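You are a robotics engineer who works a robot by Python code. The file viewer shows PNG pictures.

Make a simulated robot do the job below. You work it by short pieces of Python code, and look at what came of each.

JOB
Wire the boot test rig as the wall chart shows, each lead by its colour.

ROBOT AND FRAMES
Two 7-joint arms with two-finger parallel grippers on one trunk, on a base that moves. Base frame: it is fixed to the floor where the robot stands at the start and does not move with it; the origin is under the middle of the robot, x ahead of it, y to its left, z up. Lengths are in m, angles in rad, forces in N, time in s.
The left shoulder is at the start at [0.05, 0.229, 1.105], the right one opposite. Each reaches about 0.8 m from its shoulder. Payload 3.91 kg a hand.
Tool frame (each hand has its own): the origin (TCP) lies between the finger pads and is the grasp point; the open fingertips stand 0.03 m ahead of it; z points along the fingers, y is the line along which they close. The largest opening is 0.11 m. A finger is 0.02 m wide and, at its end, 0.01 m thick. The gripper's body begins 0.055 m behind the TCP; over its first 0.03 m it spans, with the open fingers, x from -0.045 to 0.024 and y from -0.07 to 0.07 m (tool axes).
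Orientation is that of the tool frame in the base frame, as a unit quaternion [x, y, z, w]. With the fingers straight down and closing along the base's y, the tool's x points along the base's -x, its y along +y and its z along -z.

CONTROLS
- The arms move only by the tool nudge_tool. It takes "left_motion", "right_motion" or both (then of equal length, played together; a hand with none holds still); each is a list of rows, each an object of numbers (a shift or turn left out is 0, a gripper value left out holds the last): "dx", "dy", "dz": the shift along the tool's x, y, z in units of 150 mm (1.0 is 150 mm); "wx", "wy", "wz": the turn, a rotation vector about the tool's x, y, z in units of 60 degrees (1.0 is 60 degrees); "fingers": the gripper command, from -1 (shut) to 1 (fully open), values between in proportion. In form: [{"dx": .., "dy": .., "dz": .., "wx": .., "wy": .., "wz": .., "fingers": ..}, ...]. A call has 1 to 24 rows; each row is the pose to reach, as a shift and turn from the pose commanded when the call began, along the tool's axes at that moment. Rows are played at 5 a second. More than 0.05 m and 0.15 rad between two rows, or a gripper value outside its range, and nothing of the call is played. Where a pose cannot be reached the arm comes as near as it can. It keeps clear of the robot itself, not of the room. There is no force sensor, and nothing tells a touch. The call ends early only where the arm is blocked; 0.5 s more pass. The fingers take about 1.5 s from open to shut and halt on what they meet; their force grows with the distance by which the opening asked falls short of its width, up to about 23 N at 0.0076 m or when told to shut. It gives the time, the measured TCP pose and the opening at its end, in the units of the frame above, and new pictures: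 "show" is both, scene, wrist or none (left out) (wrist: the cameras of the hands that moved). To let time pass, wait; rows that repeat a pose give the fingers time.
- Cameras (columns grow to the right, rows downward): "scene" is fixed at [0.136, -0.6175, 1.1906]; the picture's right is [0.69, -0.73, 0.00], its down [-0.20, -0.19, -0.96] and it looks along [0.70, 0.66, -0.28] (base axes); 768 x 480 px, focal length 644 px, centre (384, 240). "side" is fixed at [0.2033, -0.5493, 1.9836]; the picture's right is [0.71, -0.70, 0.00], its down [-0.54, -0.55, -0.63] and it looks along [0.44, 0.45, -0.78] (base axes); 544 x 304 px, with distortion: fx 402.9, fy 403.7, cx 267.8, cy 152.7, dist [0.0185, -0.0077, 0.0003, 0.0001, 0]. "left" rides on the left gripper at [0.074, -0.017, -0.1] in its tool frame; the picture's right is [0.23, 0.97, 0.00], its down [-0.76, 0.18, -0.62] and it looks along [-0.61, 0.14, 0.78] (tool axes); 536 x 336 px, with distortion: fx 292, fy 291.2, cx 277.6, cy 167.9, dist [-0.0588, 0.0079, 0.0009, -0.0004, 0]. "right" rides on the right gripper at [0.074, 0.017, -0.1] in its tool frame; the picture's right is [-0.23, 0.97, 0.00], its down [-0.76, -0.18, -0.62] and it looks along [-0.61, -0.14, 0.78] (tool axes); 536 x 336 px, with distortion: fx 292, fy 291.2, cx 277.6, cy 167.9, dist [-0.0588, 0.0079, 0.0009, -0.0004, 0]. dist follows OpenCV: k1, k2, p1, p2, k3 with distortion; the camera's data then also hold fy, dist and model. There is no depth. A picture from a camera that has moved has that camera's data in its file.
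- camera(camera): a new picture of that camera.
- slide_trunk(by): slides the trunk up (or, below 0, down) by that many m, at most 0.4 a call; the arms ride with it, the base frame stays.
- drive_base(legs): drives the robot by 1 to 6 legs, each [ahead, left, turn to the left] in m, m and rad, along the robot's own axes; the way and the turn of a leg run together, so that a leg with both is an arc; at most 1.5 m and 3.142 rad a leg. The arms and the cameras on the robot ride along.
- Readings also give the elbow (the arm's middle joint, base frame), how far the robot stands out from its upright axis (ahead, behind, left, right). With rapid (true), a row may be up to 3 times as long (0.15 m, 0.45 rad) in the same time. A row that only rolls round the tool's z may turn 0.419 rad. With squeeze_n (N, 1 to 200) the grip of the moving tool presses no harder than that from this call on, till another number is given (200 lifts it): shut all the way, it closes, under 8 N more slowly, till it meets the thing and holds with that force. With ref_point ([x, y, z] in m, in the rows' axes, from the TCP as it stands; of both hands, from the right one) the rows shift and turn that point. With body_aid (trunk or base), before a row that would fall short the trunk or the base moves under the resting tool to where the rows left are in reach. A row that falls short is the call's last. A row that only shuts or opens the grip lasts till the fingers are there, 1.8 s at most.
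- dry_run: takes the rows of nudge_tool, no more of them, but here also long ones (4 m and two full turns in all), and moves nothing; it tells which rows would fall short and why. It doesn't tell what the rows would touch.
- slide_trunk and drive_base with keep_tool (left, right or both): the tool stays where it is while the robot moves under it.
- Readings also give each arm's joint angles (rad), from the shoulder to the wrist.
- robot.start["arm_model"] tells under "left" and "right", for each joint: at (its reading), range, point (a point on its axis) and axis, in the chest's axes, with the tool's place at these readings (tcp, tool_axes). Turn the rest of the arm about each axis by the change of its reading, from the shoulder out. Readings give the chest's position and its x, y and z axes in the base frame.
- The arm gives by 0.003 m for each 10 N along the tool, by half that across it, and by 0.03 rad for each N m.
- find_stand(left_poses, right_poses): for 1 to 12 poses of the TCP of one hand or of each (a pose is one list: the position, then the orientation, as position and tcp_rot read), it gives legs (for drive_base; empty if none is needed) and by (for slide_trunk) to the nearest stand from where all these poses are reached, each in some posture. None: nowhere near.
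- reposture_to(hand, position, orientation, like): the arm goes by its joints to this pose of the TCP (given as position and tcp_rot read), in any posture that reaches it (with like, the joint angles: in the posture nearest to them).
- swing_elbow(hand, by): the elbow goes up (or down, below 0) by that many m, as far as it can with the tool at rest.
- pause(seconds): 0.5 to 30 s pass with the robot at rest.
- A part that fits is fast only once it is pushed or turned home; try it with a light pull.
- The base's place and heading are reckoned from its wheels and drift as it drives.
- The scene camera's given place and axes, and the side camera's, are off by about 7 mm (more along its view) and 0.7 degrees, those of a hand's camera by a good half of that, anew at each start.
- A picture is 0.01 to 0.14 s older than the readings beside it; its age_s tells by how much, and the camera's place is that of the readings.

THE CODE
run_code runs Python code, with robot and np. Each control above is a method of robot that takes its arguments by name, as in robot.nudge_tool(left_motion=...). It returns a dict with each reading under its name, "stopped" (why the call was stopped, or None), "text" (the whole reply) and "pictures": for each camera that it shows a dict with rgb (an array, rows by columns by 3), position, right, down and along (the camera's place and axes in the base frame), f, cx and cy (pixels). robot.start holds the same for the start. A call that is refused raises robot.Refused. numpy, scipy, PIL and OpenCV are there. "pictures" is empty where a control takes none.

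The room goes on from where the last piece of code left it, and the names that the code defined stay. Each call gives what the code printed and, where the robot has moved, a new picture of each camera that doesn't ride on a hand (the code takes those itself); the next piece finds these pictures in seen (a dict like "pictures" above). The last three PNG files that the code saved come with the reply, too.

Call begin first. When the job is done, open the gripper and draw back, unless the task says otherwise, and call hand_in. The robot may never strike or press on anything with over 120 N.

Request:
begin()

```text
The code runs in /workdir/runs/start0.
clock: 0.0
left_position: [0.3344, 0.11, 1.1805]
left_tcp_rot: [0.0, 1.0, 0.0, 0.0]
left_finger_gap: 0.1102
left_joint angles: [2.131, 0.571, -1.337, 1.813, 2.197, -1.932, 1.419]
left_elbow: [0.2776, 0.3804, 1.2546]
right_position: [0.3182, -0.1525, 1.1466]
right_tcp_rot: [0.0, 1.0, 0.0, 0.0]
right_finger_gap: 0.1099
right_joint angles: [1.929, 0.709, -1.148, 2.004, -0.998, 2.011, -1.655]
right_elbow: [0.2769, -0.4179, 1.1968]
trunk travel left (down, up): [-0.325, 0.178]
robot x, y, heading: [-0.0041, -0.0013, 0.005]
stands out: [0.38, 0.295, 0.443, 0.485]
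chest position: [0.0001, 0.0007, 1.1041]
chest axes: [[1.0, 0.0, 0.0], [0.0, 1.0, 0.0], [0.0, 0.0, 1.0]]
at 0 s; pictures: scene, side
```

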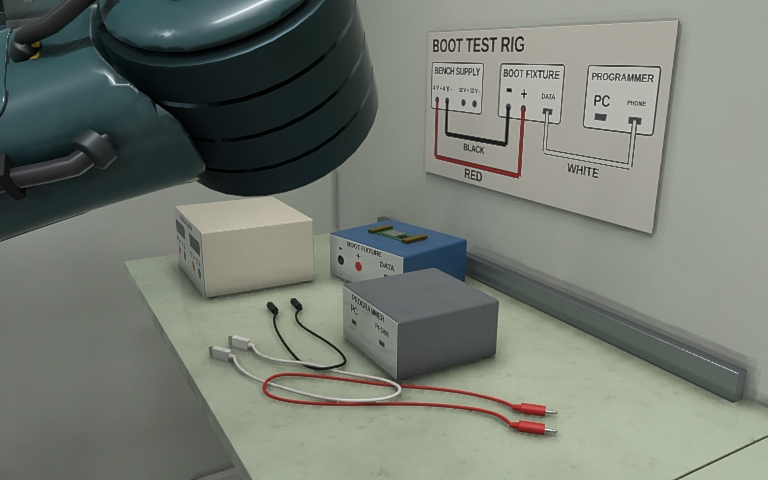

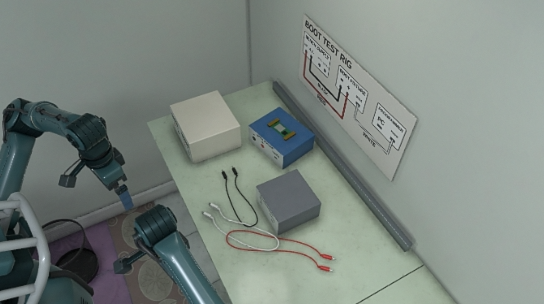

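```python
import json
from PIL import Image
print({k:(v if k not in('pictures','arm_model') else '...') for k,v in robot.start.items()})
print(robot.start['arm_model'])
for c in ['scene','side','left','right']:
    r=robot.camera(camera=c)
    p=r['pictures'][c]
    print(c,{k:v for k,v in p.items() if k!='rgb'})
    Image.fromarray(p['rgb']).save(c+'.png')
im=Image.open('scene.png').crop((410,10,700,240)).resize((1160,920),Image.LANCZOS); im.save('chart.png')
```

```text
{'stopped': None, 'text': 'clock: 0.0\nleft_position: [0.3344, 0.11, 1.1805]\nleft_tcp_rot: [0.0, 1.0, 0.0, 0.0]\nleft_finger_gap: 0.1102\nleft_joint angles: [2.131, 0.571, -1.337, 1.813, 2.197, -1.932, 1.419]\nleft_elbow: [0.2776, 0.3804, 1.2546]\nright_position: [0.3182, -0.1525, 1.1466]\nright_tcp_rot: [0.0, 1.0, 0.0, 0.0]\nright_finger_gap: 0.1099\nright_joint angles: [1.929, 0.709, -1.148, 2.004, -0.998, 2.011, -1.655]\nright_elbow: [0.2769, -0.4179, 1.1968]\ntrunk travel left (down, up): [-0.325, 0.178]\nrobot x, y, heading: [-0.0041, -0.0013, 0.005]\nstands out: [0.38, 0.295, 0.443, 0.485]\nchest position: [0.0001, 0.0007, 1.1041]\nchest axes: [[1.0, 0.0, 0.0], [0.0, 1.0, 0.0], [0.0, 0.0, 1.0]]', 'clock': 0.0, 'left_position': [0.3344, 0.11, 1.1805], 'left_tcp_rot': [0.0, 1.0, 0.0, 0.0], 'left_finger_gap': 0.1102, 'left_joint angles': [2.131, 0.571, -1.337, 1.813, 2.197, -1.932, 1.419], 'left_elbow': [0.2776, 0.3804, 1.2546], 'right_position': [0.3182, -0.1525, 1.1466], 'right_tcp_rot': [0.0, 1.0, 0.0, 0.0], 'right_finger_gap': 0.1099, 'right_joint angles': [1.929, 0.709, -1.148, 2.004, -0.998, 2.011, -1.655], 'right_elbow': [0.2769, -0.4179, 1.1968], 'trunk travel left (down, up)': [-0.325, 0.178], 'robot x, y, heading': [-0.0041, -0.0013, 0.005], 'stands out': [0.38, 0.295, 0.443, 0.485], 'chest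 position': [0.0001, 0.0007, 1.1041], 'chest axes': [[1.0, 0.0, 0.0], [0.0, 1.0, 0.0], [0.0, 0.0, 1.0]], 'pictures': '...', 'arm_model': '...'}
{'left': {'at': [2.1307, 0.57055, -1.33657, 1.81392, 2.19754, -1.93243, 1.41913], 'range': [[-1.15192, 2.96706], [-0.40143, 2.56563], [-2.56563, 2.56563], [0.03491, 2.51327], [-2.86234, 2.86234], [-2.00713, 2.00713], [-3.00197, 3.00197]], 'point': [[0.05, 0.1646, 0.0], [0.05, 0.229, 0.0], [0.1163, 0.2792, 0.0416], [0.2775, 0.38, 0.1481], [0.3064, 0.2978, 0.193], [0.3351, 0.1092, 0.2652], [0.3351, 0.1092, 0.2102]], 'axis': [[0.0, -1.0, 0.0], [-0.5311, 0.0, 0.8473], [-0.7131, -0.54, -0.447], [0.6228, -0.1953, -0.7576], [-0.1407, 0.9246, -0.354], [-0.9886, -0.1504, 0.0002], [0.0001, 0.0002, 1.0]], 'slides': [False, False, False, False, False, False, False], 'tcp': [0.3351, 0.1092, 0.0752], 'tool_axes': [[-1.0, 0.0007, 0.0001], [0.0007, 1.0, -0.0002], [-0.0001, -0.0002, -1.0]]}, 'right': {'at': [1.92946, 0.70895, -1.14912, 2.00399, -0.9985, 2.00992, -1.65492], 'range': [[-1.15192, 2.96706], [-0.40143, 2.56563], [-2.56563, 2.56563], [0.03491, 2.51327], [-2.86234, 2.86234], [-2.00713, 2.00713], [-3.00197, 3.00197]], 'point': [[0.05, -0.1646, 0.0], [0.05, -0.229, 0.0], [0.1161, -0.2895, 0.0248], [0.2786, -0.417, 0.0944], [0.3023, -0.3364, 0.145], [0.3178, -0.1524, 0.2318], [0.3178, -0.1524, 0.1768]], 'axis': [[0.0, -1.0, 0.0], [0.3509, 0.0, -0.9364], [0.7108, -0.651, 0.2664], [-0.5697, -0.3107, 0.7609], [0.0761, 0.9019, 0.4253], [-0.9965, 0.0841, 0.0], [0.0, 0.0001, -1.0]], 'slides': [False, False, False, False, False, False, False], 'tcp': [0.3178, -0.1524, 0.0418], 'tool_axes': [[-1.0, 0.0001, 0.0], [0.0001, 1.0, 0.0001], [0.0, 0.0001, -1.0]]}}
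scene {'position': array([ 0.136 , -0.6175,  1.1906]), 'right': array([ 0.6874, -0.7263,  0.    ]), 'down': array([-0.1998, -0.1891, -0.9614]), 'along': array([ 0.6983,  0.6608, -0.2752]), 'f': 644.1, 'cx': 384.0, 'cy': 240.0, 'age_s': 0.1}
side {'position': array([ 0.2033, -0.5493,  1.9836]), 'right': array([ 0.7126, -0.7016,  0.    ]), 'down': array([-0.5444, -0.553 , -0.6307]), 'along': array([ 0.4425,  0.4494, -0.776 ]), 'f': 402.9, 'cx': 267.8, 'cy': 152.7, 'fy': 403.7, 'dist': array([ 0.0185, -0.0077,  0.0003,  0.0001,  0.    ]), 'model': 'radial', 'age_s': 0.095}
left {'position': array([0.2623, 0.0916, 1.2804]), 'right': array([-2.255e-01,  9.742e-01, -7.000e-04]), 'down': array([0.7615, 0.1767, 0.6236]), 'along': array([ 0.6076,  0.1401, -0.7818]), 'f': 292.0, 'cx': 277.6, 'cy': 167.9, 'fy': 291.2, 'dist': array([-0.0588,  0.0079,  0.0009, -0.0004,  0.    ]), 'model': 'radial', 'age_s': 0.021}
right {'position': array([ 0.2445, -0.134 ,  1.2469]), 'right': array([ 2.271e-01,  9.738e-01, -5.000e-04]), 'down': array([ 0.7622, -0.1774,  0.6226]), 'along': array([ 0.6063, -0.1418, -0.7826]), 'f': 292.0, 'cx': 277.6, 'cy': 167.9, 'fy': 291.2, 'dist': array([-0.0588,  0.0079,  0.0009, -0.0004,  0.    ]), 'model': 'radial', 'age_s': 0.033}
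at 0 s; pictures: left.png, right.png, chart.png
```

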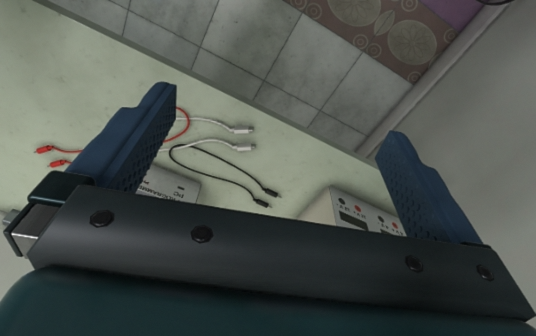

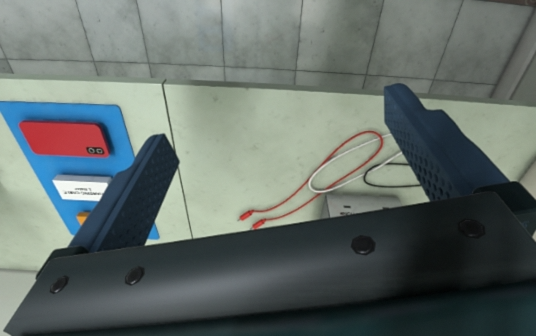

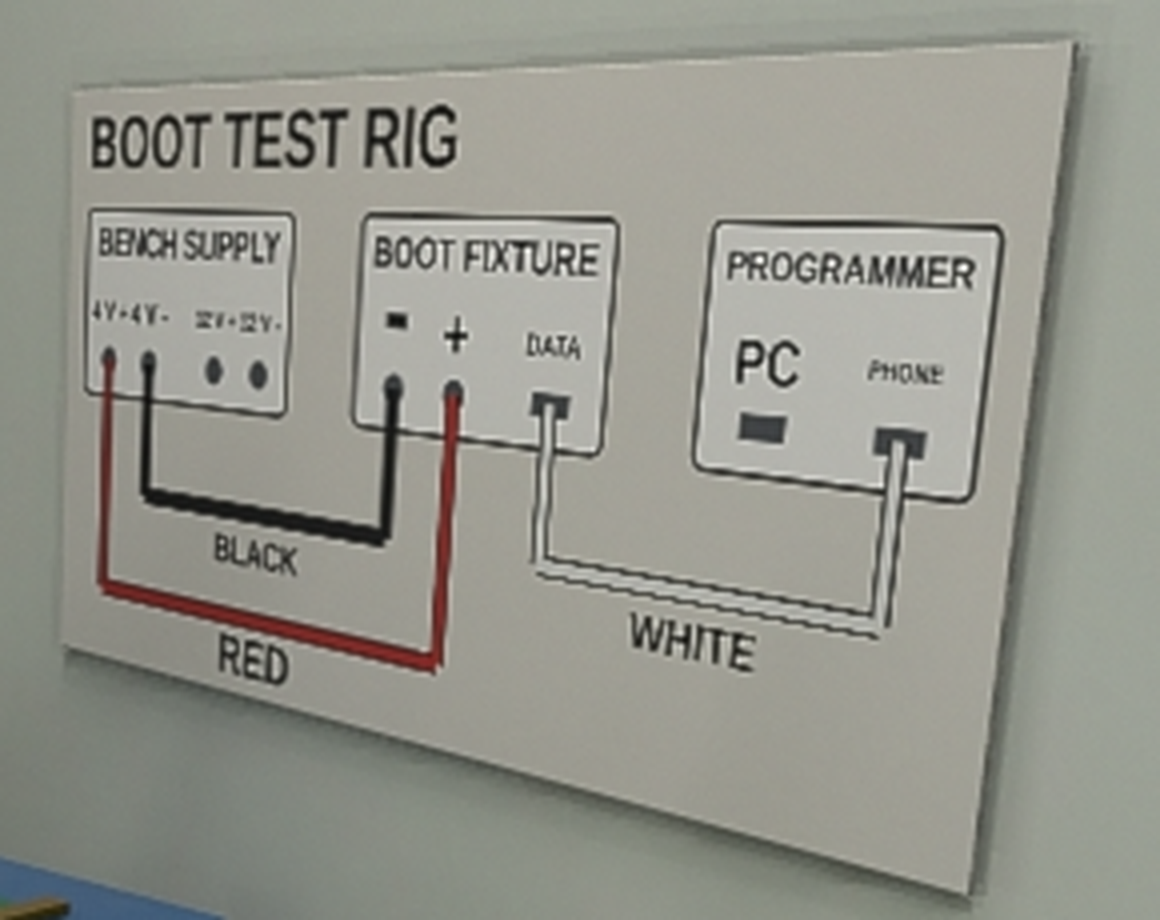

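```python
import cv2, time
from scipy.spatial.transform import Rotation as Rot
np.set_printoptions(precision=4,suppress=True)
def cam(c):
    return robot.camera(camera=c)['pictures'][c]
def Kd(p):
    K=np.array([[p['f'],0,p['cx']],[0,p.get('fy',p['f']),p['cy']],[0,0,1.]])
    return K,np.array(p.get('dist',np.zeros(5)),float)
def camR(p):
    R=np.array([p['right'],p['down'],p['along']],float).T
    U,S,Vt=np.linalg.svd(R); return U@Vt
def ray(p,uv):
    K,d=Kd(p)
    n=cv2.undistortPoints(np.array([[uv]],float),K,d)[0,0]
    v=camR(p)@np.array([n[0],n[1],1.]); return np.array(p['position'],float),v/np.linalg.norm(v)
def proj(p,X):
    K,d=Kd(p); X=np.atleast_2d(np.array(X,float))
    Xc=(X-np.array(p['position']))@camR(p)
    uv,_=cv2.projectPoints(Xc,np.zeros(3),np.zeros(3),K,d)
    return uv[:,0].squeeze()
def onz(p,uv,z):
    o,v=ray(p,uv); return o+v*(z-o[2])/v[2]
def tri(obs):
    A=np.zeros((3,3));b=np.zeros(3)
    for p,uv in obs:
        o,v=ray(p,uv);M=np.eye(3)-np.outer(v,v);A+=M;b+=M@o
    X=np.linalg.solve(A,b)
    return X,[np.round(proj(p,X)-np.array(uv),1) for p,uv in obs]
def crop(p,box,s,name,grid=True,step=None):
    from PIL import ImageDraw
    rgb=p['rgb'] if isinstance(p,dict) else p
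    x0,y0,x1,y1=box
    im=Image.fromarray(rgb).crop(box).resize((int((x1-x0)*s),int((y1-y0)*s)),Image.BICUBIC)
    if grid:
        d=ImageDraw.Draw(im)
        st=step or (10 if s>=5 else 20)
        for x in range((x0//st+1)*st,x1,st):
            X=(x-x0+0.5)*s; d.line([(X,0),(X,8)],fill=(255,255,0)); d.text((X+2,8),str(x),fill=(255,255,0))
        for y in range((y0//st+1)*st,y1,st):
            Y=(y-y0+0.5)*s; d.line([(0,Y),(8,Y)],fill=(255,255,0)); d.text((10,Y-5),str(y),fill=(255,255,0))
    if name: im.save(name)
    return im
S0=cam('scene');D0=cam('side');L0=cam('left');R0=cam('right')
crop(S0,(150,180,570,450),3,'a.png')
crop(D0,(140,70,350,290),5,'b.png')
```

```text
at 0 s; pictures: a.png, b.png
```

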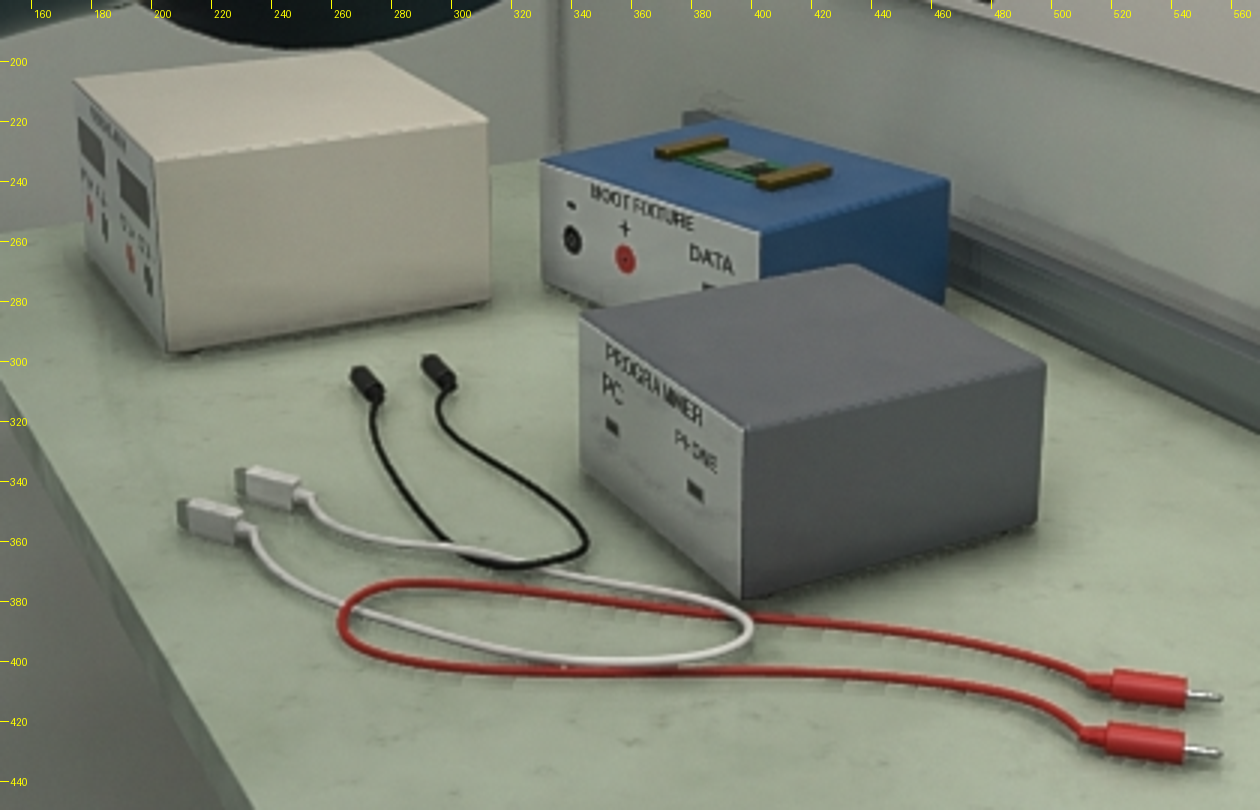

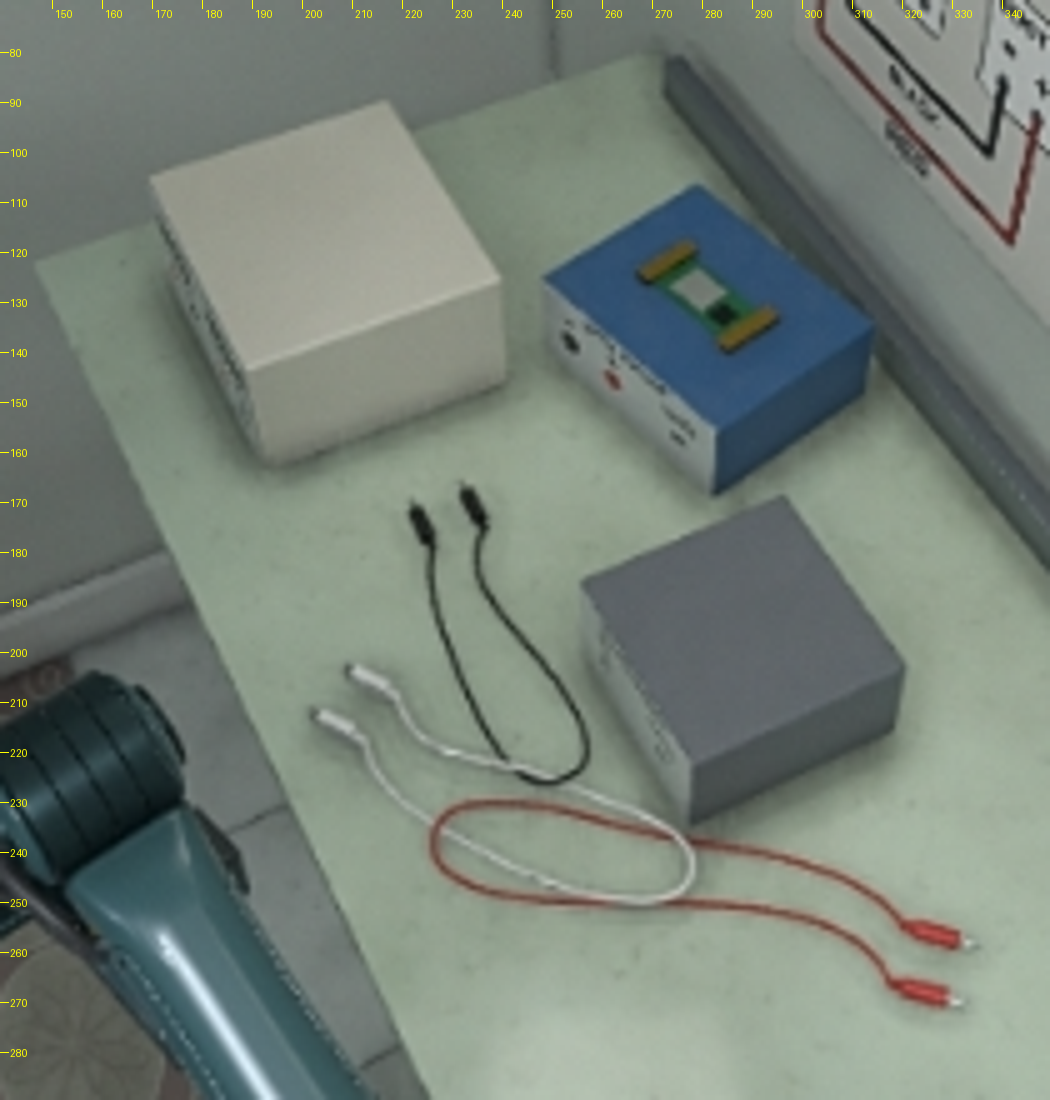

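```python
def sa(x,y): return (150+x/3-0.5,180+y/3-0.5)
def sb(x,y): return (140+x/5-0.5,70+y/5-0.5)
pts={'sup_tfl':((73,80),(150,178)),'sup_tfr':((155,162),(247,371)),'sup_tbr':((488,119),(499,279)),'sup_tbl':((371,51),(386,101)),'sup_bfr':((167,353),(272,463)),
'fix_tfl':((541,161),(543,279)),'fix_tfr':((760,232),(715,430)),'fix_tbr':((950,180),(874,325)),'fix_minus':((572,240),(571,343)),'fix_plus':((625,259),(613,380)),
'prg_tfl':((580,314),(581,584)),'prg_tfr':((744,430),(692,766)),'prg_tbr':((1046,363),(906,665)),'prg_tbl':((853,264),(783,495)),'prg_bfr':((741,598),(690,825)),'phone':((695,490),(662,752)),
'red1':((1150,688),(937,935)),'red2':((1146,743),(925,994)),'blk1':((367,383),(421,523)),'blk2':((439,372),(473,504)),'wh1':((272,487),(372,679)),'wh2':((214,519),(336,724))}
P={}
for k,(a,b) in pts.items():
    X,e=tri([(S0,sa(*a)),(D0,sb(*b))]);P[k]=X;print(k,X,e)
```

```text
sup_tfl [0.7157 0.4864 0.9189] [array([-4.7,  0.1]), array([ 2.3, -0.3])]
sup_tfr [0.6515 0.2852 0.9165] [array([-5.2,  0.1]), array([ 2.3, -0.3])]
sup_tbr [0.8332 0.2254 0.9175] [array([-4.7, -0. ]), array([ 2.3, -0.1])]
sup_tbl [0.8987 0.4262 0.9179] [array([-5.3, -0. ]), array([ 2.7, -0.1])]
sup_bfr [0.6541 0.2894 0.8056] [array([-3.8,  0.2]), array([ 1.6, -0.3])]
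fix_tfl [0.876  0.2277 0.8833] [array([-4.2, -0. ]), array([ 2., -0.])]
fix_tfr [0.8632 0.0383 0.8827] [array([-4.1, -0.1]), array([1.9, 0.1])]
fix_tbr [1.0158 0.0256 0.8823] [array([-3.3, -0.1]), array([1.6, 0.2])]
fix_minus [0.8709 0.1947 0.842 ] [array([-3.8, -0. ]), array([ 1.8, -0. ])]
fix_plus [0.8681 0.1466 0.8417] [array([-3.8, -0. ]), array([1.8, 0. ])]
prg_tfl [0.7061 0.0094 0.8848] [array([-4.4,  0. ]), array([ 1.9, -0. ])]
prg_tfr [ 0.6614 -0.1356  0.8837] [array([-4.2, -0.1]), array([1.6, 0.1])]
prg_tbr [ 0.8107 -0.1795  0.8818] [array([-3.2, -0.2]), array([1.3, 0.2])]
prg_tbl [ 0.8543 -0.0335  0.8834] [array([-3.7, -0.1]), array([1.6, 0.2])]
prg_bfr [ 0.66   -0.1364  0.8104] [array([-3.7, -0.1]), array([1.4, 0.1])]
phone [ 0.6719 -0.0989  0.8422] [array([-3.8, -0. ]), array([1.5, 0.1])]
red1 [ 0.7137 -0.2958  0.8111] [array([-2.7, -0.3]), array([0.9, 0.2])]
red2 [ 0.6787 -0.3154  0.8123] [array([-2.6, -0.3]), array([0.9, 0.2])]
blk1 [0.6962 0.1666 0.8097] [array([-5. ,  0.1]), array([ 2.1, -0.2])]
blk2 [0.7343 0.1537 0.8085] [array([-4.7,  0.1]), array([ 2.1, -0.1])]
wh1 [0.5862 0.0904 0.8116] [array([-4.9,  0.3]), array([ 2. , -0.3])]
wh2 [0.5472 0.0794 0.8128] [array([-5.9,  0.4]), array([ 2.3, -0.4])]
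at 0 s; pictures: none, as the robot has not moved
```

```python
ZT=0.803
for uv in [(125,261),(180,360),(252,479)]: print('edge',onz(S0,uv,ZT))
for uv in [(35,263),(200,590),(430,1098)]: print('edge side',onz(D0,sb(*uv),ZT))
def plen(pl):
    X=np.array([onz(D0,sb(*u),ZT+0.002) for u in pl]); return np.linalg.norm(np.diff(X,axis=0),axis=1).sum(),X
blk=[(430,545),(432,600),(455,670),(490,740),(520,775),(550,783),(580,768),(588,740),(570,695),(520,635),(485,590),(478,555),(484,528)]
wh=[(392,692),(410,725),(450,752),(520,768),(600,795),(670,828),(693,860),(680,890),(635,901),(560,885),(480,855),(410,810),(375,770),(358,738)]
red=[(905,925),(860,885),(790,857),(690,838),(600,818),(520,803),(470,804),(438,825),(434,855),(465,887),(540,900),(680,903),(790,914),(850,938),(890,982)]
for n,pl in (('blk',blk),('wh',wh),('red',red)): print(n,plen(pl)[0])
for n,a,b in (('red1',(905,925),(978,945)),('red2',(890,982),(968,1003)),('blk1',(430,545),(411,497)),('blk2',(484,528),(462,481)),('wh1',(392,692),(345,666)),('wh2',(358,738),(309,711))):
    A=onz(D0,sb(*a),0.81);B=onz(D0,sb(*b),0.81);d=B-A;print(n,A,B,np.linalg.norm(d),np.degrees(np.arctan2(d[1],d[0])))
def ori(yaw,tilt,flip=False):
    # yaw: heading (deg) of the plug axis; tilt: fingers lean forward from straight down. camera behind unless flip
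    y=np.radians(yaw);t=np.radians(tilt)
    f=np.array([np.cos(y),np.sin(y),0]);u=np.array([0,0,1.])
    z=f*np.sin(t)-u*np.cos(t); x=-f*np.cos(t)-u*np.sin(t)
    if flip:x=-x
    return np.array([x,np.cross(z,x),z]).T
def pose7(p,R): return [float(v) for v in p]+[float(v) for v in Rot.from_matrix(R).as_quat()]
for tl in (0,20,30):
    r=robot.find_stand(left_poses=[pose7([0.84,0.19,0.865],ori(-4,tl)),pose7([0.67,0.45,0.865],ori(-17,tl)),pose7([0.70,0.16,0.83],ori(70,tl)),pose7([0.55,0.08,0.83],ori(105,tl))])
    print(tl,r['text'])
```

```text
edge [0.6613 0.5797 0.803 ]
edge [0.5143 0.1126 0.803 ]
edge [ 0.4324 -0.1639  0.803 ]
edge side [0.6402 0.589  0.803 ]
edge side [0.544  0.2404 0.803 ]
edge side [ 0.4235 -0.1474  0.803 ]
blk 0.4637789380649086
wh 0.5264514767097779
red 0.6552093533160063
red1 [ 0.7036 -0.2749  0.81  ] [ 0.7258 -0.315   0.81  ] 0.04589106857022079 -61.13088757386762
red2 [ 0.6689 -0.2927  0.81  ] [ 0.6925 -0.3345  0.81  ] 0.04806202876310798 -60.52323645985244
blk1 [0.6819 0.1519 0.81  ] [0.7   0.194 0.81 ] 0.04577977963511074 66.75550326633696
blk2 [0.7193 0.136  0.81  ] [0.7361 0.1789 0.81  ] 0.046044408911195045 68.70188941834506
wh1 [0.5843 0.0778 0.81  ] [0.5748 0.116  0.81  ] 0.03939960606163894 104.05260719334008
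wh2 [0.5454 0.0665 0.81  ] [0.5352 0.1055 0.81  ] 0.04034323717584163 104.7017047774327
0 legs: [[0.3, 0.0, 0.0]]
by: 0.0
20 legs: [[0.3, 0.0, 0.0]]
by: 0.0
30 legs: [[0.225, 0.0, 0.0]]
by: 0.0
at 0 s; pictures: scene, side
```

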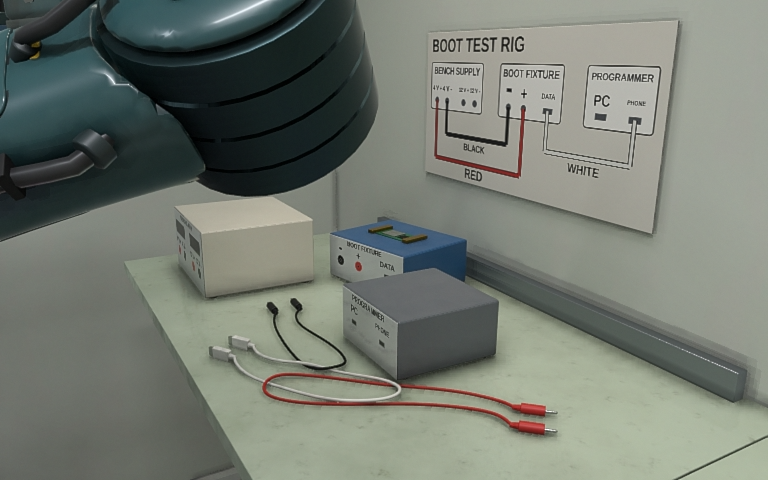

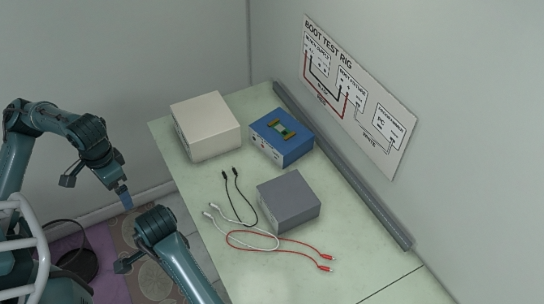

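```python
ST={'r':robot.start}
CMD={}
def meas(h,r=None):
    r=r or ST['r']; return np.array(r[h+'_position'],float),Rot.from_quat(r[h+'_tcp_rot']).as_matrix()
def upd(r):
    if 'left_position' in r: ST['r']=r
    return r
def resync(hs=('left','right')):
    for h in hs: CMD[h]=meas(h)
resync()
def mkrows(p0,R0,way,step=0.03,astep=0.12):
    # way: list of (p,R); returns absolute list of poses
    out=[];pa,Ra=p0,R0
    for pb,Rb in way:
        pb=np.array(pb,float)
        rv=Rot.from_matrix(Ra.T@Rb).as_rotvec()
        n=max(1,int(np.ceil(max(np.linalg.norm(pb-pa)/step,np.linalg.norm(rv)/astep)-1e-9)))
        for i in range(1,n+1):
            out.append((pa+(pb-pa)*i/n,Ra@Rot.from_rotvec(rv*i/n).as_matrix()))
        pa,Ra=pb,Rb
    return out
def torow(p0,R0,p,R,f=None):
    d=R0.T@(p-p0)/0.15;w=Rot.from_matrix(R0.T@R).as_rotvec()/np.radians(60)
    row=dict(dx=float(d[0]),dy=float(d[1]),dz=float(d[2]),wx=float(w[0]),wy=float(w[1]),wz=float(w[2]))
    if f is not None: row['fingers']=float(f)
    return row
def gapf(g): return float(np.clip(g/0.11*2-1,-1,1))
def status(h):
    p,R=meas(h);r=ST['r']
    e=p-CMD[h][0];a=np.degrees(Rot.from_matrix(R@CMD[h][1].T).as_rotvec())
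    print(h,'t=%.1f'%r['clock'],'p',p,'err mm',np.round(e*1000,1),'deg',np.round(a,2),'gap',r[h+'_finger_gap'],'q',r[h+'_joint angles'],'elb',r[h+'_elbow'],'chestz',r['chest position'][2])
def move(h,way,gap=None,step=0.03,astep=0.12,quiet=False,hold=0,**kw):
    poses=mkrows(*CMD[h],way,step,astep)
    poses+= [poses[-1]]*hold
    while poses:
        ch,poses=poses[:20],poses[20:]
        p0,R0=CMD[h]
        rows=[torow(p0,R0,p,R,None if gap is None else gapf(gap)) for p,R in ch]
        r=upd(robot.nudge_tool(**{h+'_motion':rows},**kw))
        CMD[h]=ch[-1]
        if r['stopped']:
            print('STOPPED',r['stopped']);print(r['text']);resync([h]);return False
    if not quiet: status(h)
    return True
def dry(h,way):
    p0,R0=CMD[h]
    poses=mkrows(p0,R0,way,0.2,0.6)
    r=robot.dry_run(**{h+'_motion':[torow(p0,R0,p,R) for p,R in poses]})
    return r['text']
def grip(h,gap,**kw):
    r=upd(robot.nudge_tool(**{h+'_motion':[{'fingers':gapf(gap)}]},**kw));status(h);return r
def up(p,name,s=2):
    im=Image.fromarray(p['rgb'][::-1,::-1]);im=im.resize((im.width*s,im.height*s),Image.BICUBIC);im.save(name)
for uv in [(50,232),(100,215),(172,189)]: print('wall/floor',onz(D0,uv,0))
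print('floor thing',onz(D0,(75,265),0.02))
print(dry('right',[([0.36,-0.15,1.10],ori(0,-30))]))
print(dry('left',[([0.36,0.15,1.10],ori(0,-30))]))
```

```text
wall/floor [0.0995 1.0361 0.    ]
wall/floor [0.3464 0.9404 0.    ]
wall/floor [0.7378 0.8    0.    ]
floor thing [0.1052 0.7531 0.02  ]
every row is in reach
every row is in reach
at 0 s; pictures: scene, side
```

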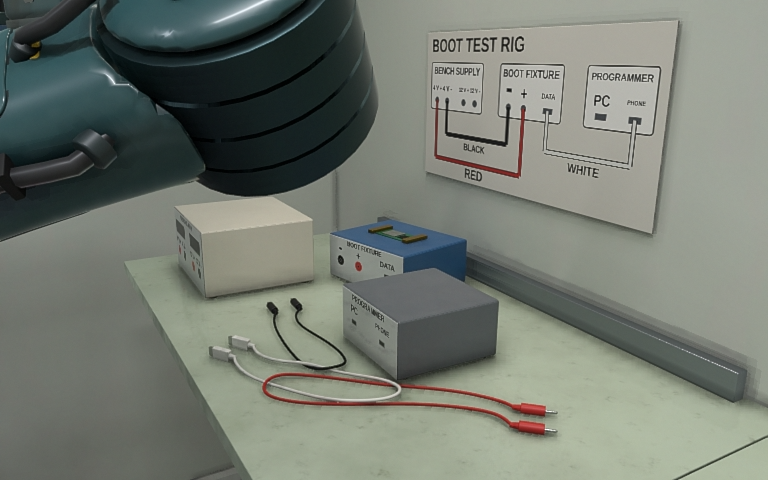

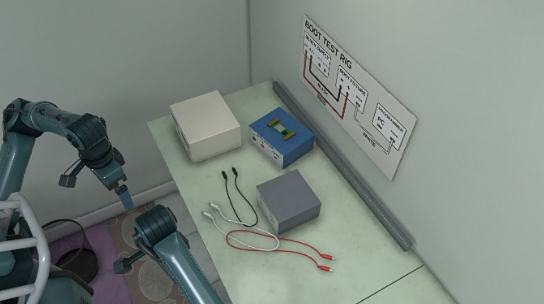

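```python
move('right',[([0.33,-0.15,1.10],ori(0,-35))])
p=cam('right');Rb=p;up(p,'a.png')
```

```text
right t=1.7 p [ 0.3297 -0.1511  1.0989] err mm [-0.3 -1.1 -1.1] deg [ 0.  -0.2  0. ] gap 0.1099 q [1.96, 0.667, -1.595, 1.744, -0.648, 1.965, -1.876] elb [0.2868, -0.4068, 1.2015] chestz 1.1039
at 2 s; pictures: scene, side, a.png
```

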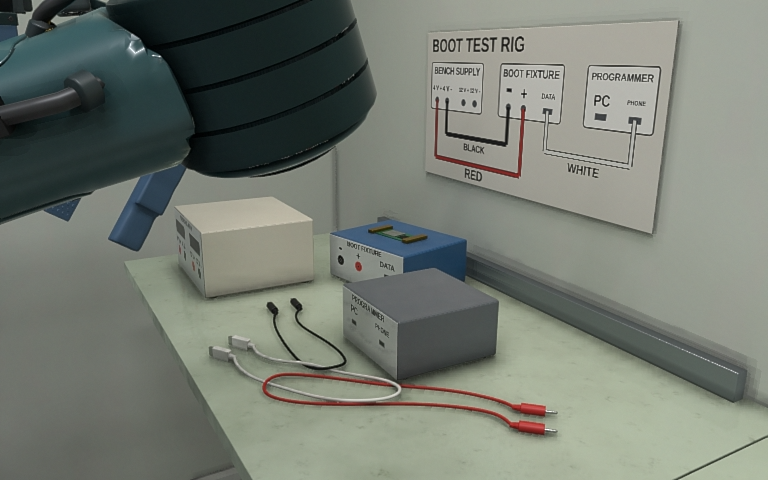

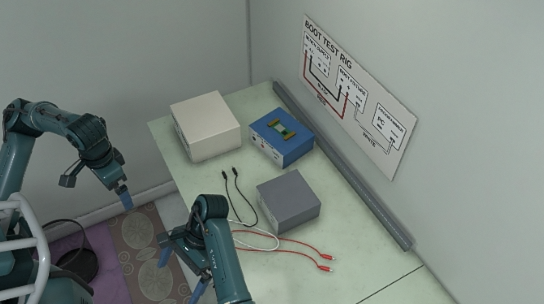

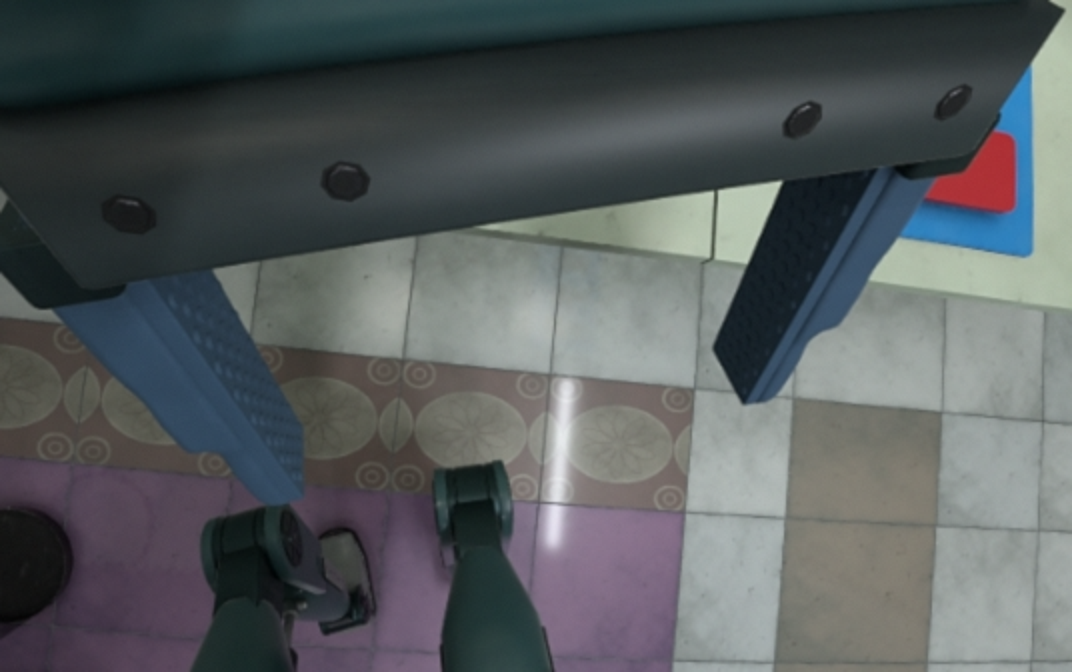

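```python
print('knee',onz(Rb,(300,104),0.5),onz(Rb,(410,82),0.5))
AM=robot.start['arm_model']
def rodr(a,t):
    K=np.array([[0,-a[2],a[1]],[a[2],0,-a[0]],[-a[1],a[0],0]]);return np.eye(3)+np.sin(t)*K+(1-np.cos(t))*K@K
MM={h:dict(at=np.array(AM[h]['at']),rng=np.array(AM[h]['range']),pt=np.array(AM[h]['point']),ax=np.array(AM[h]['axis'])/np.linalg.norm(AM[h]['axis'],axis=1)[:,None],tcp=np.array(AM[h]['tcp']),R=np.array(AM[h]['tool_axes']).T) for h in ('left','right')}
def fk(h,q):
    m=MM[h];R=np.eye(3);t=np.zeros(3);pts=[];axs=[]
    for i in range(7):
        p=R@m['pt'][i]+t;a=R@m['ax'][i];pts.append(p);axs.append(a)
        Q=rodr(a,q[i]-m['at'][i]);R=Q@R;t=Q@(t-p)+p
    return R@m['tcp']+t,R@m['R'],np.array(pts),np.array(axs)
def ik(h,p,R,q0,it=80,center=0.05):
    m=MM[h];q=np.array(q0,float);lo,hi=m['rng'].T;mid=(lo+hi)/2;half=(hi-lo)/2
    for k in range(it):
        x,Rx,pts,axs=fk(h,q)
        e=np.r_[p-x,0.3*Rot.from_matrix(R@Rx.T).as_rotvec()]
        J=np.vstack([np.cross(axs,x-pts).T,0.3*axs.T])
        Ji=J.T@np.linalg.inv(J@J.T+1e-4*np.eye(6))
        dq=Ji@e
        if k<it-10: dq+=(np.eye(7)-Ji@J)@(-center*((q-mid)/half)**3*3)
        dq*=min(1,0.4/np.abs(dq).max());q=np.clip(q+dq,lo,hi)
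    return q,np.linalg.norm(e),min((q-lo).min(),(hi-q).min()),pts
TH=np.radians(-17);RB=Rot.from_euler('z',TH).as_matrix()
keys={'sup4+':(0.52,0.64,0.865,0),'fix-':(0.755,0.435,0.865,13),'fix+':(0.765,0.39,0.865,13),'data':(0.785,0.317,0.865,13),'phone':(0.65,0.10,0.865,0),'red':(0.76,-0.08,0.83,-44),'blk':(0.64,0.355,0.83,85),'wh':(0.52,0.24,0.83,121)}
t0=time.time()
for su,sv in ((0.18,0.2),(0.18,0.3),(0.22,0.25)):
    print('stand',su,sv)
    for k,(u,v,z,yw) in keys.items():
        s=k+': '
        for h in ('left','right'):
            q,e,mg,pts=ik(h,np.array([u-su,v-sv,z-1.104]),ori(yw,20),MM[h]['at'],it=50)
            s+=' | %s e%.3f m%.2f q%s ez%.2f'%(h,e,mg,np.round(q,1),pts[3][2]+1.104)
        print(s)
print(time.time()-t0)
```

```text
knee [ 0.2215 -0.1533  0.5   ] [0.2222 0.1098 0.5   ]
stand 0.18 0.2
sup4+:  | left e0.000 m0.32 q[ 1.   1.8 -1.3  2.2  1.3 -0.9  0.5] ez1.14 | right e0.405 m0.00 q[ 1.4 -0.4 -1.7  0.5 -2.   1.5 -1.5] ez1.05
fix-:  | left e0.000 m0.61 q[ 1.3  0.7 -1.4  1.5  1.1 -1.4  1. ] ez1.05 | right e0.259 m0.00 q[ 1.4 -0.4 -1.6  0.  -1.8  1.2 -2.6] ez1.07
fix+:  | left e0.000 m0.59 q[ 1.3  0.6 -1.4  1.5  1.1 -1.4  1.1] ez1.05 | right e0.184 m0.00 q[ 1.4 -0.4 -1.6  0.  -1.7  1.1 -2.8] ez1.07
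data:  | left e0.000 m0.58 q[ 1.4  0.4 -1.4  1.3  1.1 -1.4  1.1] ez1.05 | right e0.000 m0.09 q[ 1.5 -0.3 -1.7  0.6 -1.7  1.2 -2.4] ez1.08
phone:  | left e0.000 m0.36 q[ 1.4 -0.  -1.6  1.4  1.1 -1.5  1.5] ez1.06 | right e0.000 m0.59 q[ 1.6  0.6 -1.8  1.9 -2.   1.3 -1.7] ez1.10
red:  | left e0.147 m0.00 q[ 1.3 -0.4 -1.4  0.   1.2 -1.1  0.1] ez1.04 | right e0.000 m0.68 q[ 1.5  0.7 -1.7  1.4 -2.   1.3 -1.6] ez1.08
blk:  | left e0.000 m0.26 q[ 1.4  0.5 -1.6  1.7  1.2 -1.7  2.7] ez1.05 | right e0.105 m0.00 q[ 1.4 -0.1 -1.7  1.2 -1.6  1.1 -3. ] ez1.06
wh:  | left e0.053 m0.00 q[ 2.3 -0.4 -2.6  1.8  2.8 -0.8  3. ] ez1.27 | right e0.230 m0.00 q[ 1.4  0.3 -1.7  1.9 -1.6  1.2 -3. ] ez1.05
stand 0.18 0.3
sup4+:  | left e0.000 m0.11 q[ 0.9  1.6 -1.2  2.4  1.1 -1.1  0.9] ez1.11 | right e0.274 m0.00 q[ 1.4 -0.4 -1.7  0.9 -2.   1.6 -1.5] ez1.06
fix-:  | left e0.000 m0.56 q[ 1.4  0.5 -1.5  1.5  1.1 -1.4  1.2] ez1.05 | right e0.000 m0.12 q[ 1.5 -0.3 -1.7  0.8 -1.8  1.2 -2.3] ez1.08
fix+:  | left e0.000 m0.56 q[ 1.4  0.4 -1.5  1.4  1.1 -1.5  1.2] ez1.05 | right e0.000 m0.27 q[ 1.5 -0.1 -1.8  0.9 -1.8  1.2 -2.3] ez1.09
data:  | left e0.000 m0.49 q[ 1.4  0.1 -1.4  1.1  1.  -1.4  1.2] ez1.05 | right e0.000 m0.48 q[ 1.5  0.1 -1.7  1.1 -1.8  1.2 -2.3] ez1.09
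phone:  | left e0.002 m0.00 q[ 1.4 -0.4 -1.5  1.   1.  -1.5  1.4] ez1.05 | right e0.000 m0.51 q[ 1.5  0.9 -1.6  2.  -2.   1.3 -2. ] ez1.08
red:  | left e0.332 m0.00 q[ 1.3 -0.4 -1.6  0.   1.3 -1.1  0.2] ez1.03 | right e0.000 m0.74 q[ 1.4  0.9 -1.6  1.3 -2.   1.3 -1.8] ez1.07
blk:  | left e0.000 m0.23 q[ 1.4  0.2 -1.7  1.5  1.3 -1.7  2.8] ez1.06 | right e0.109 m0.00 q[ 1.5  0.2 -1.7  1.5 -1.6  1.  -3. ] ez1.07
wh:  | left e0.067 m0.00 q[ 2.2 -0.4 -2.6  1.5  2.8 -1.   3. ] ez1.26 | right e0.277 m0.00 q[ 1.3  0.7 -1.6  2.  -1.6  1.2 -3. ] ez1.05
stand 0.22 0.25
sup4+:  | left e0.000 m0.09 q[ 0.9  1.9 -1.3  2.4  1.2 -0.9  0.7] ez1.16 | right e0.355 m0.00 q[ 1.4 -0.4 -1.7  0.8 -2.1  1.6 -1.4] ez1.05
fix-:  | left e0.000 m0.56 q[ 1.3  0.7 -1.5  1.7  1.1 -1.5  1.3] ez1.05 | right e0.000 m0.00 q[ 1.5 -0.4 -1.8  0.7 -1.8  1.2 -2.2] ez1.08
fix+:  | left e0.000 m0.54 q[ 1.4  0.6 -1.5  1.6  1.1 -1.5  1.3] ez1.05 | right e0.000 m0.17 q[ 1.5 -0.2 -1.8  0.9 -1.8  1.2 -2.1] ez1.09
data:  | left e0.000 m0.54 q[ 1.4  0.3 -1.5  1.4  1.1 -1.5  1.3] ez1.05 | right e0.000 m0.39 q[ 1.6 -0.  -1.8  1.1 -1.8  1.2 -2.1] ez1.10
phone:  | left e0.000 m0.21 q[ 1.4 -0.2 -1.6  1.4  1.1 -1.5  1.6] ez1.06 | right e0.000 m0.38 q[ 1.5  0.8 -1.7  2.1 -2.1  1.4 -1.7] ez1.09
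red:  | left e0.287 m0.00 q[ 1.4 -0.4 -1.3  0.   1.1 -1.   0.1] ez1.04 | right e0.000 m0.66 q[ 1.4  0.9 -1.7  1.6 -2.   1.3 -1.6] ez1.07
blk:  | left e0.000 m0.13 q[ 1.4  0.4 -1.7  1.8  1.3 -1.7  2.9] ez1.06 | right e0.054 m0.00 q[ 1.5  0.1 -1.8  1.6 -1.6  1.  -3. ] ez1.08
wh:  | left e0.053 m0.00 q[ 2.3 -0.4 -2.6  1.8  2.9 -0.8  3. ] ez1.29 | right e0.206 m0.00 q[ 1.5  0.5 -1.8  2.1 -1.6  1.  -3. ] ez1.08
1.2473061084747314
at 2 s; pictures: none, as the robot has not moved
```

```python
move('right',[([0.33,-0.17,1.12],ori(0,0))])
r=upd(robot.drive_base(legs=[[0.226,0.192,float(TH)]]));print(r['text']);resync()
L1=cam('left');R1=cam('right');up(L1,'a.png');up(R1,'b.png')
```

```text
right t=3.4 p [ 0.3298 -0.1707  1.1188] err mm [-0.2 -0.7 -1.2] deg [ 0.   -0.11  0.  ] gap 0.1099 q [2.15, 0.826, -1.508, 2.046, -0.986, 1.81, -1.84] elb [0.2385, -0.438, 1.2311] chestz 1.1033
clock: 6.0
left_position: [0.6015, 0.1648, 1.1796]
left_tcp_rot: [0.148, 0.989, 0.0, 0.0]
left_finger_gap: 0.1102
left_joint angles: [2.131, 0.569, -1.337, 1.812, 2.199, -1.934, 1.419]
left_elbow: [0.6246, 0.4403, 1.2531]
right_position: [0.5157, -0.101, 1.1191]
right_tcp_rot: [0.147, 0.989, -0.002, -0.001]
right_finger_gap: 0.1099
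right_joint angles: [2.15, 0.826, -1.508, 2.044, -0.984, 1.812, -1.84]
right_elbow: [0.3451, -0.337, 1.2287]
trunk travel left (down, up): [-0.324, 0.179]
robot x, y, heading: [0.2493, 0.1581, -0.296]
stands out: [0.38, 0.295, 0.443, 0.503]
chest position: [0.2495, 0.1587, 1.1046]
chest axes: [[0.9565, -0.2917, -0.0002], [0.2917, 0.9565, -0.0001], [0.0002, 0.0, 1.0]]
at 6 s; pictures: scene, side, a.png, b.png
```

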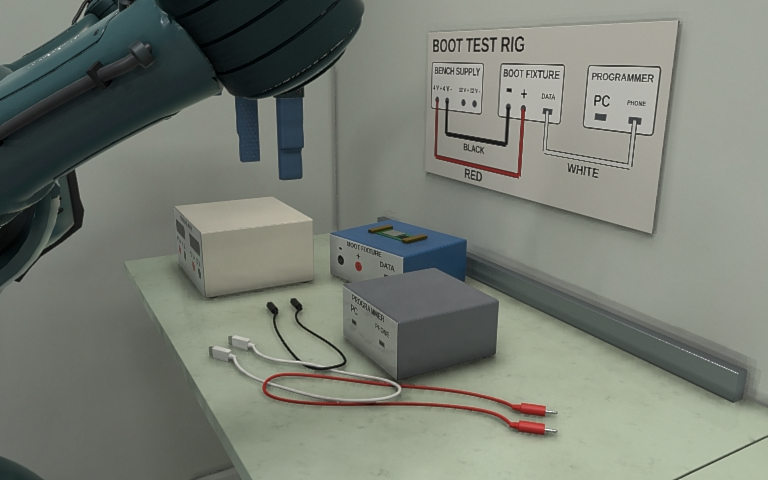

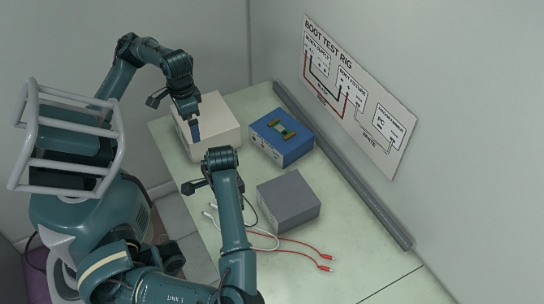

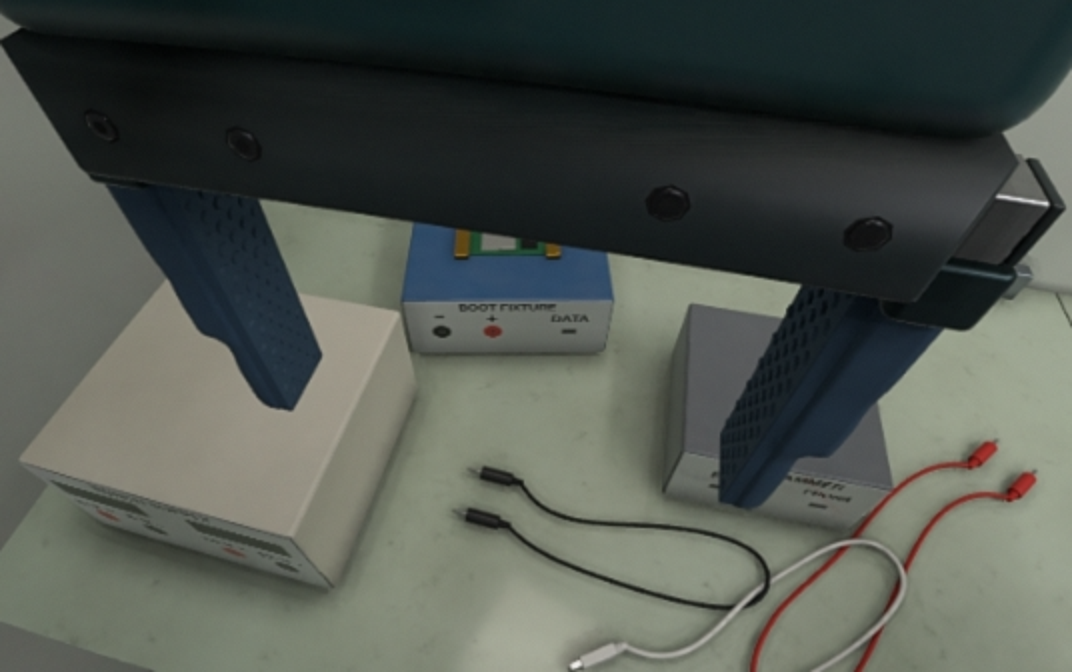

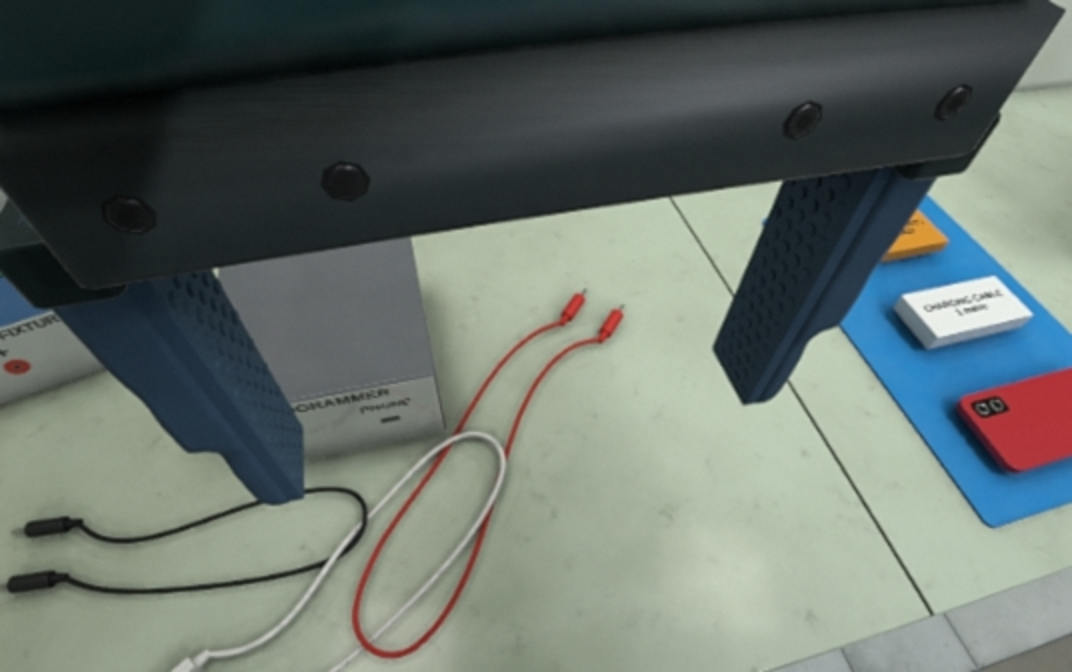

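```python
def W(u,v,z): return RB@np.array([u,v,z],float)
def U(X): return np.array(X)@RB
def O(yaw,tilt,flip=False): return ori(yaw-17,tilt,flip)
VIEWS=[]
def shot(h,name=None):
    r=upd(robot.camera(camera=h));p=r['pictures'][h]
    p['hand']=h;p['cmd']=(CMD[h][0].copy(),CMD[h][1].copy());p['meas']=meas(h);VIEWS.append(p)
    if name: up(p,name)
    return p
print(U(CMD['left'][0]),U(CMD['right'][0]))
way=[(W(0.50,0.55,1.05),O(0,15)),(W(0.47,0.60,0.94),O(0,20))]
print(dry('left',way))
r=robot.camera(camera='left');print(r.keys())
```

```text
[0.527  0.3335 1.1796] [0.5227 0.0542 1.1191]
left hand would fall short: row 3 (row 3: joint 4 at its end (1 is at the shoulder); short by 0.032 m and 0.017 rad; the last pose is in reach with the trunk moved by -0.05 m; with body_aid the robot looks for a place from which the rows are in reach)
dict_keys(['stopped', 'text', 'taken', 'pictures'])
at 6 s; pictures: scene, side
```

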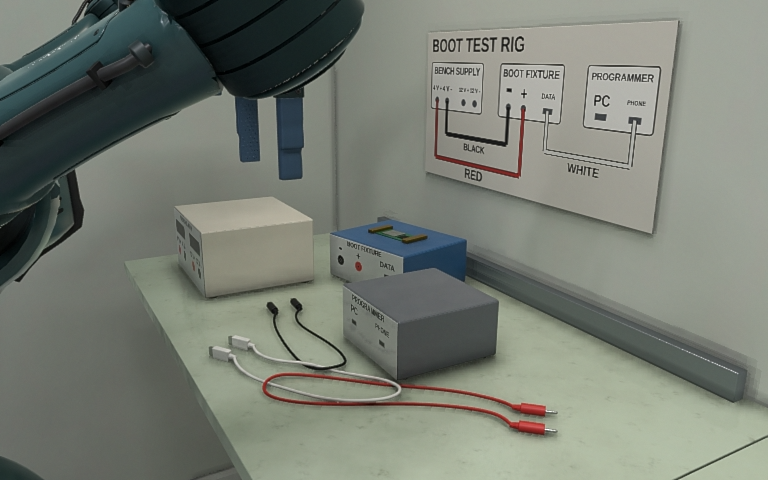

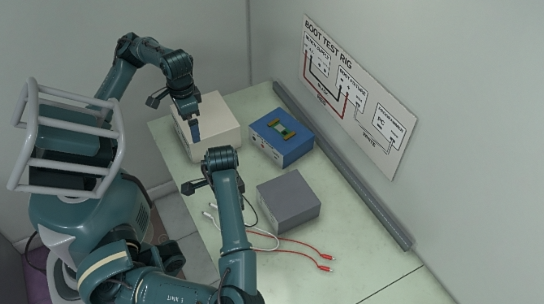

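```python
r=upd(robot.slide_trunk(by=0.10));resync();status('left');status('right')
way=[(W(0.53,0.45,1.15),O(0,0)),(W(0.51,0.57,1.02),O(0,10)),(W(0.475,0.60,0.92),O(0,20))]
t=dry('left',way);print(t)
if t.startswith('every'):
    move('left',way);p=shot('left','a.png')
```

```text
left t=7.7 p [0.6029 0.1653 1.2796] err mm [0. 0. 0.] deg [0. 0. 0.] gap 0.1102 q [2.128, 0.571, -1.335, 1.815, 2.196, -1.934, 1.421] elb [0.6243, 0.4417, 1.3503] chestz 1.2046
right t=7.7 p [ 0.5162 -0.1014  1.2188] err mm [0. 0. 0.] deg [0. 0. 0.] gap 0.1099 q [2.149, 0.826, -1.508, 2.044, -0.986, 1.81, -1.84] elb [0.3496, -0.3364, 1.327] chestz 1.2046
every row is in reach
left t=11.4 p [0.6305 0.4341 0.9205] err mm [ 0.8 -0.8  0.5] deg [-0.15  0.11  0.03] gap 0.1102 q [1.511, 1.852, -1.991, 2.445, 0.956, -0.99, 0.756] elb [0.385, 0.6695, 1.1988] chestz 1.203
at 11 s; pictures: scene, side, a.png
```

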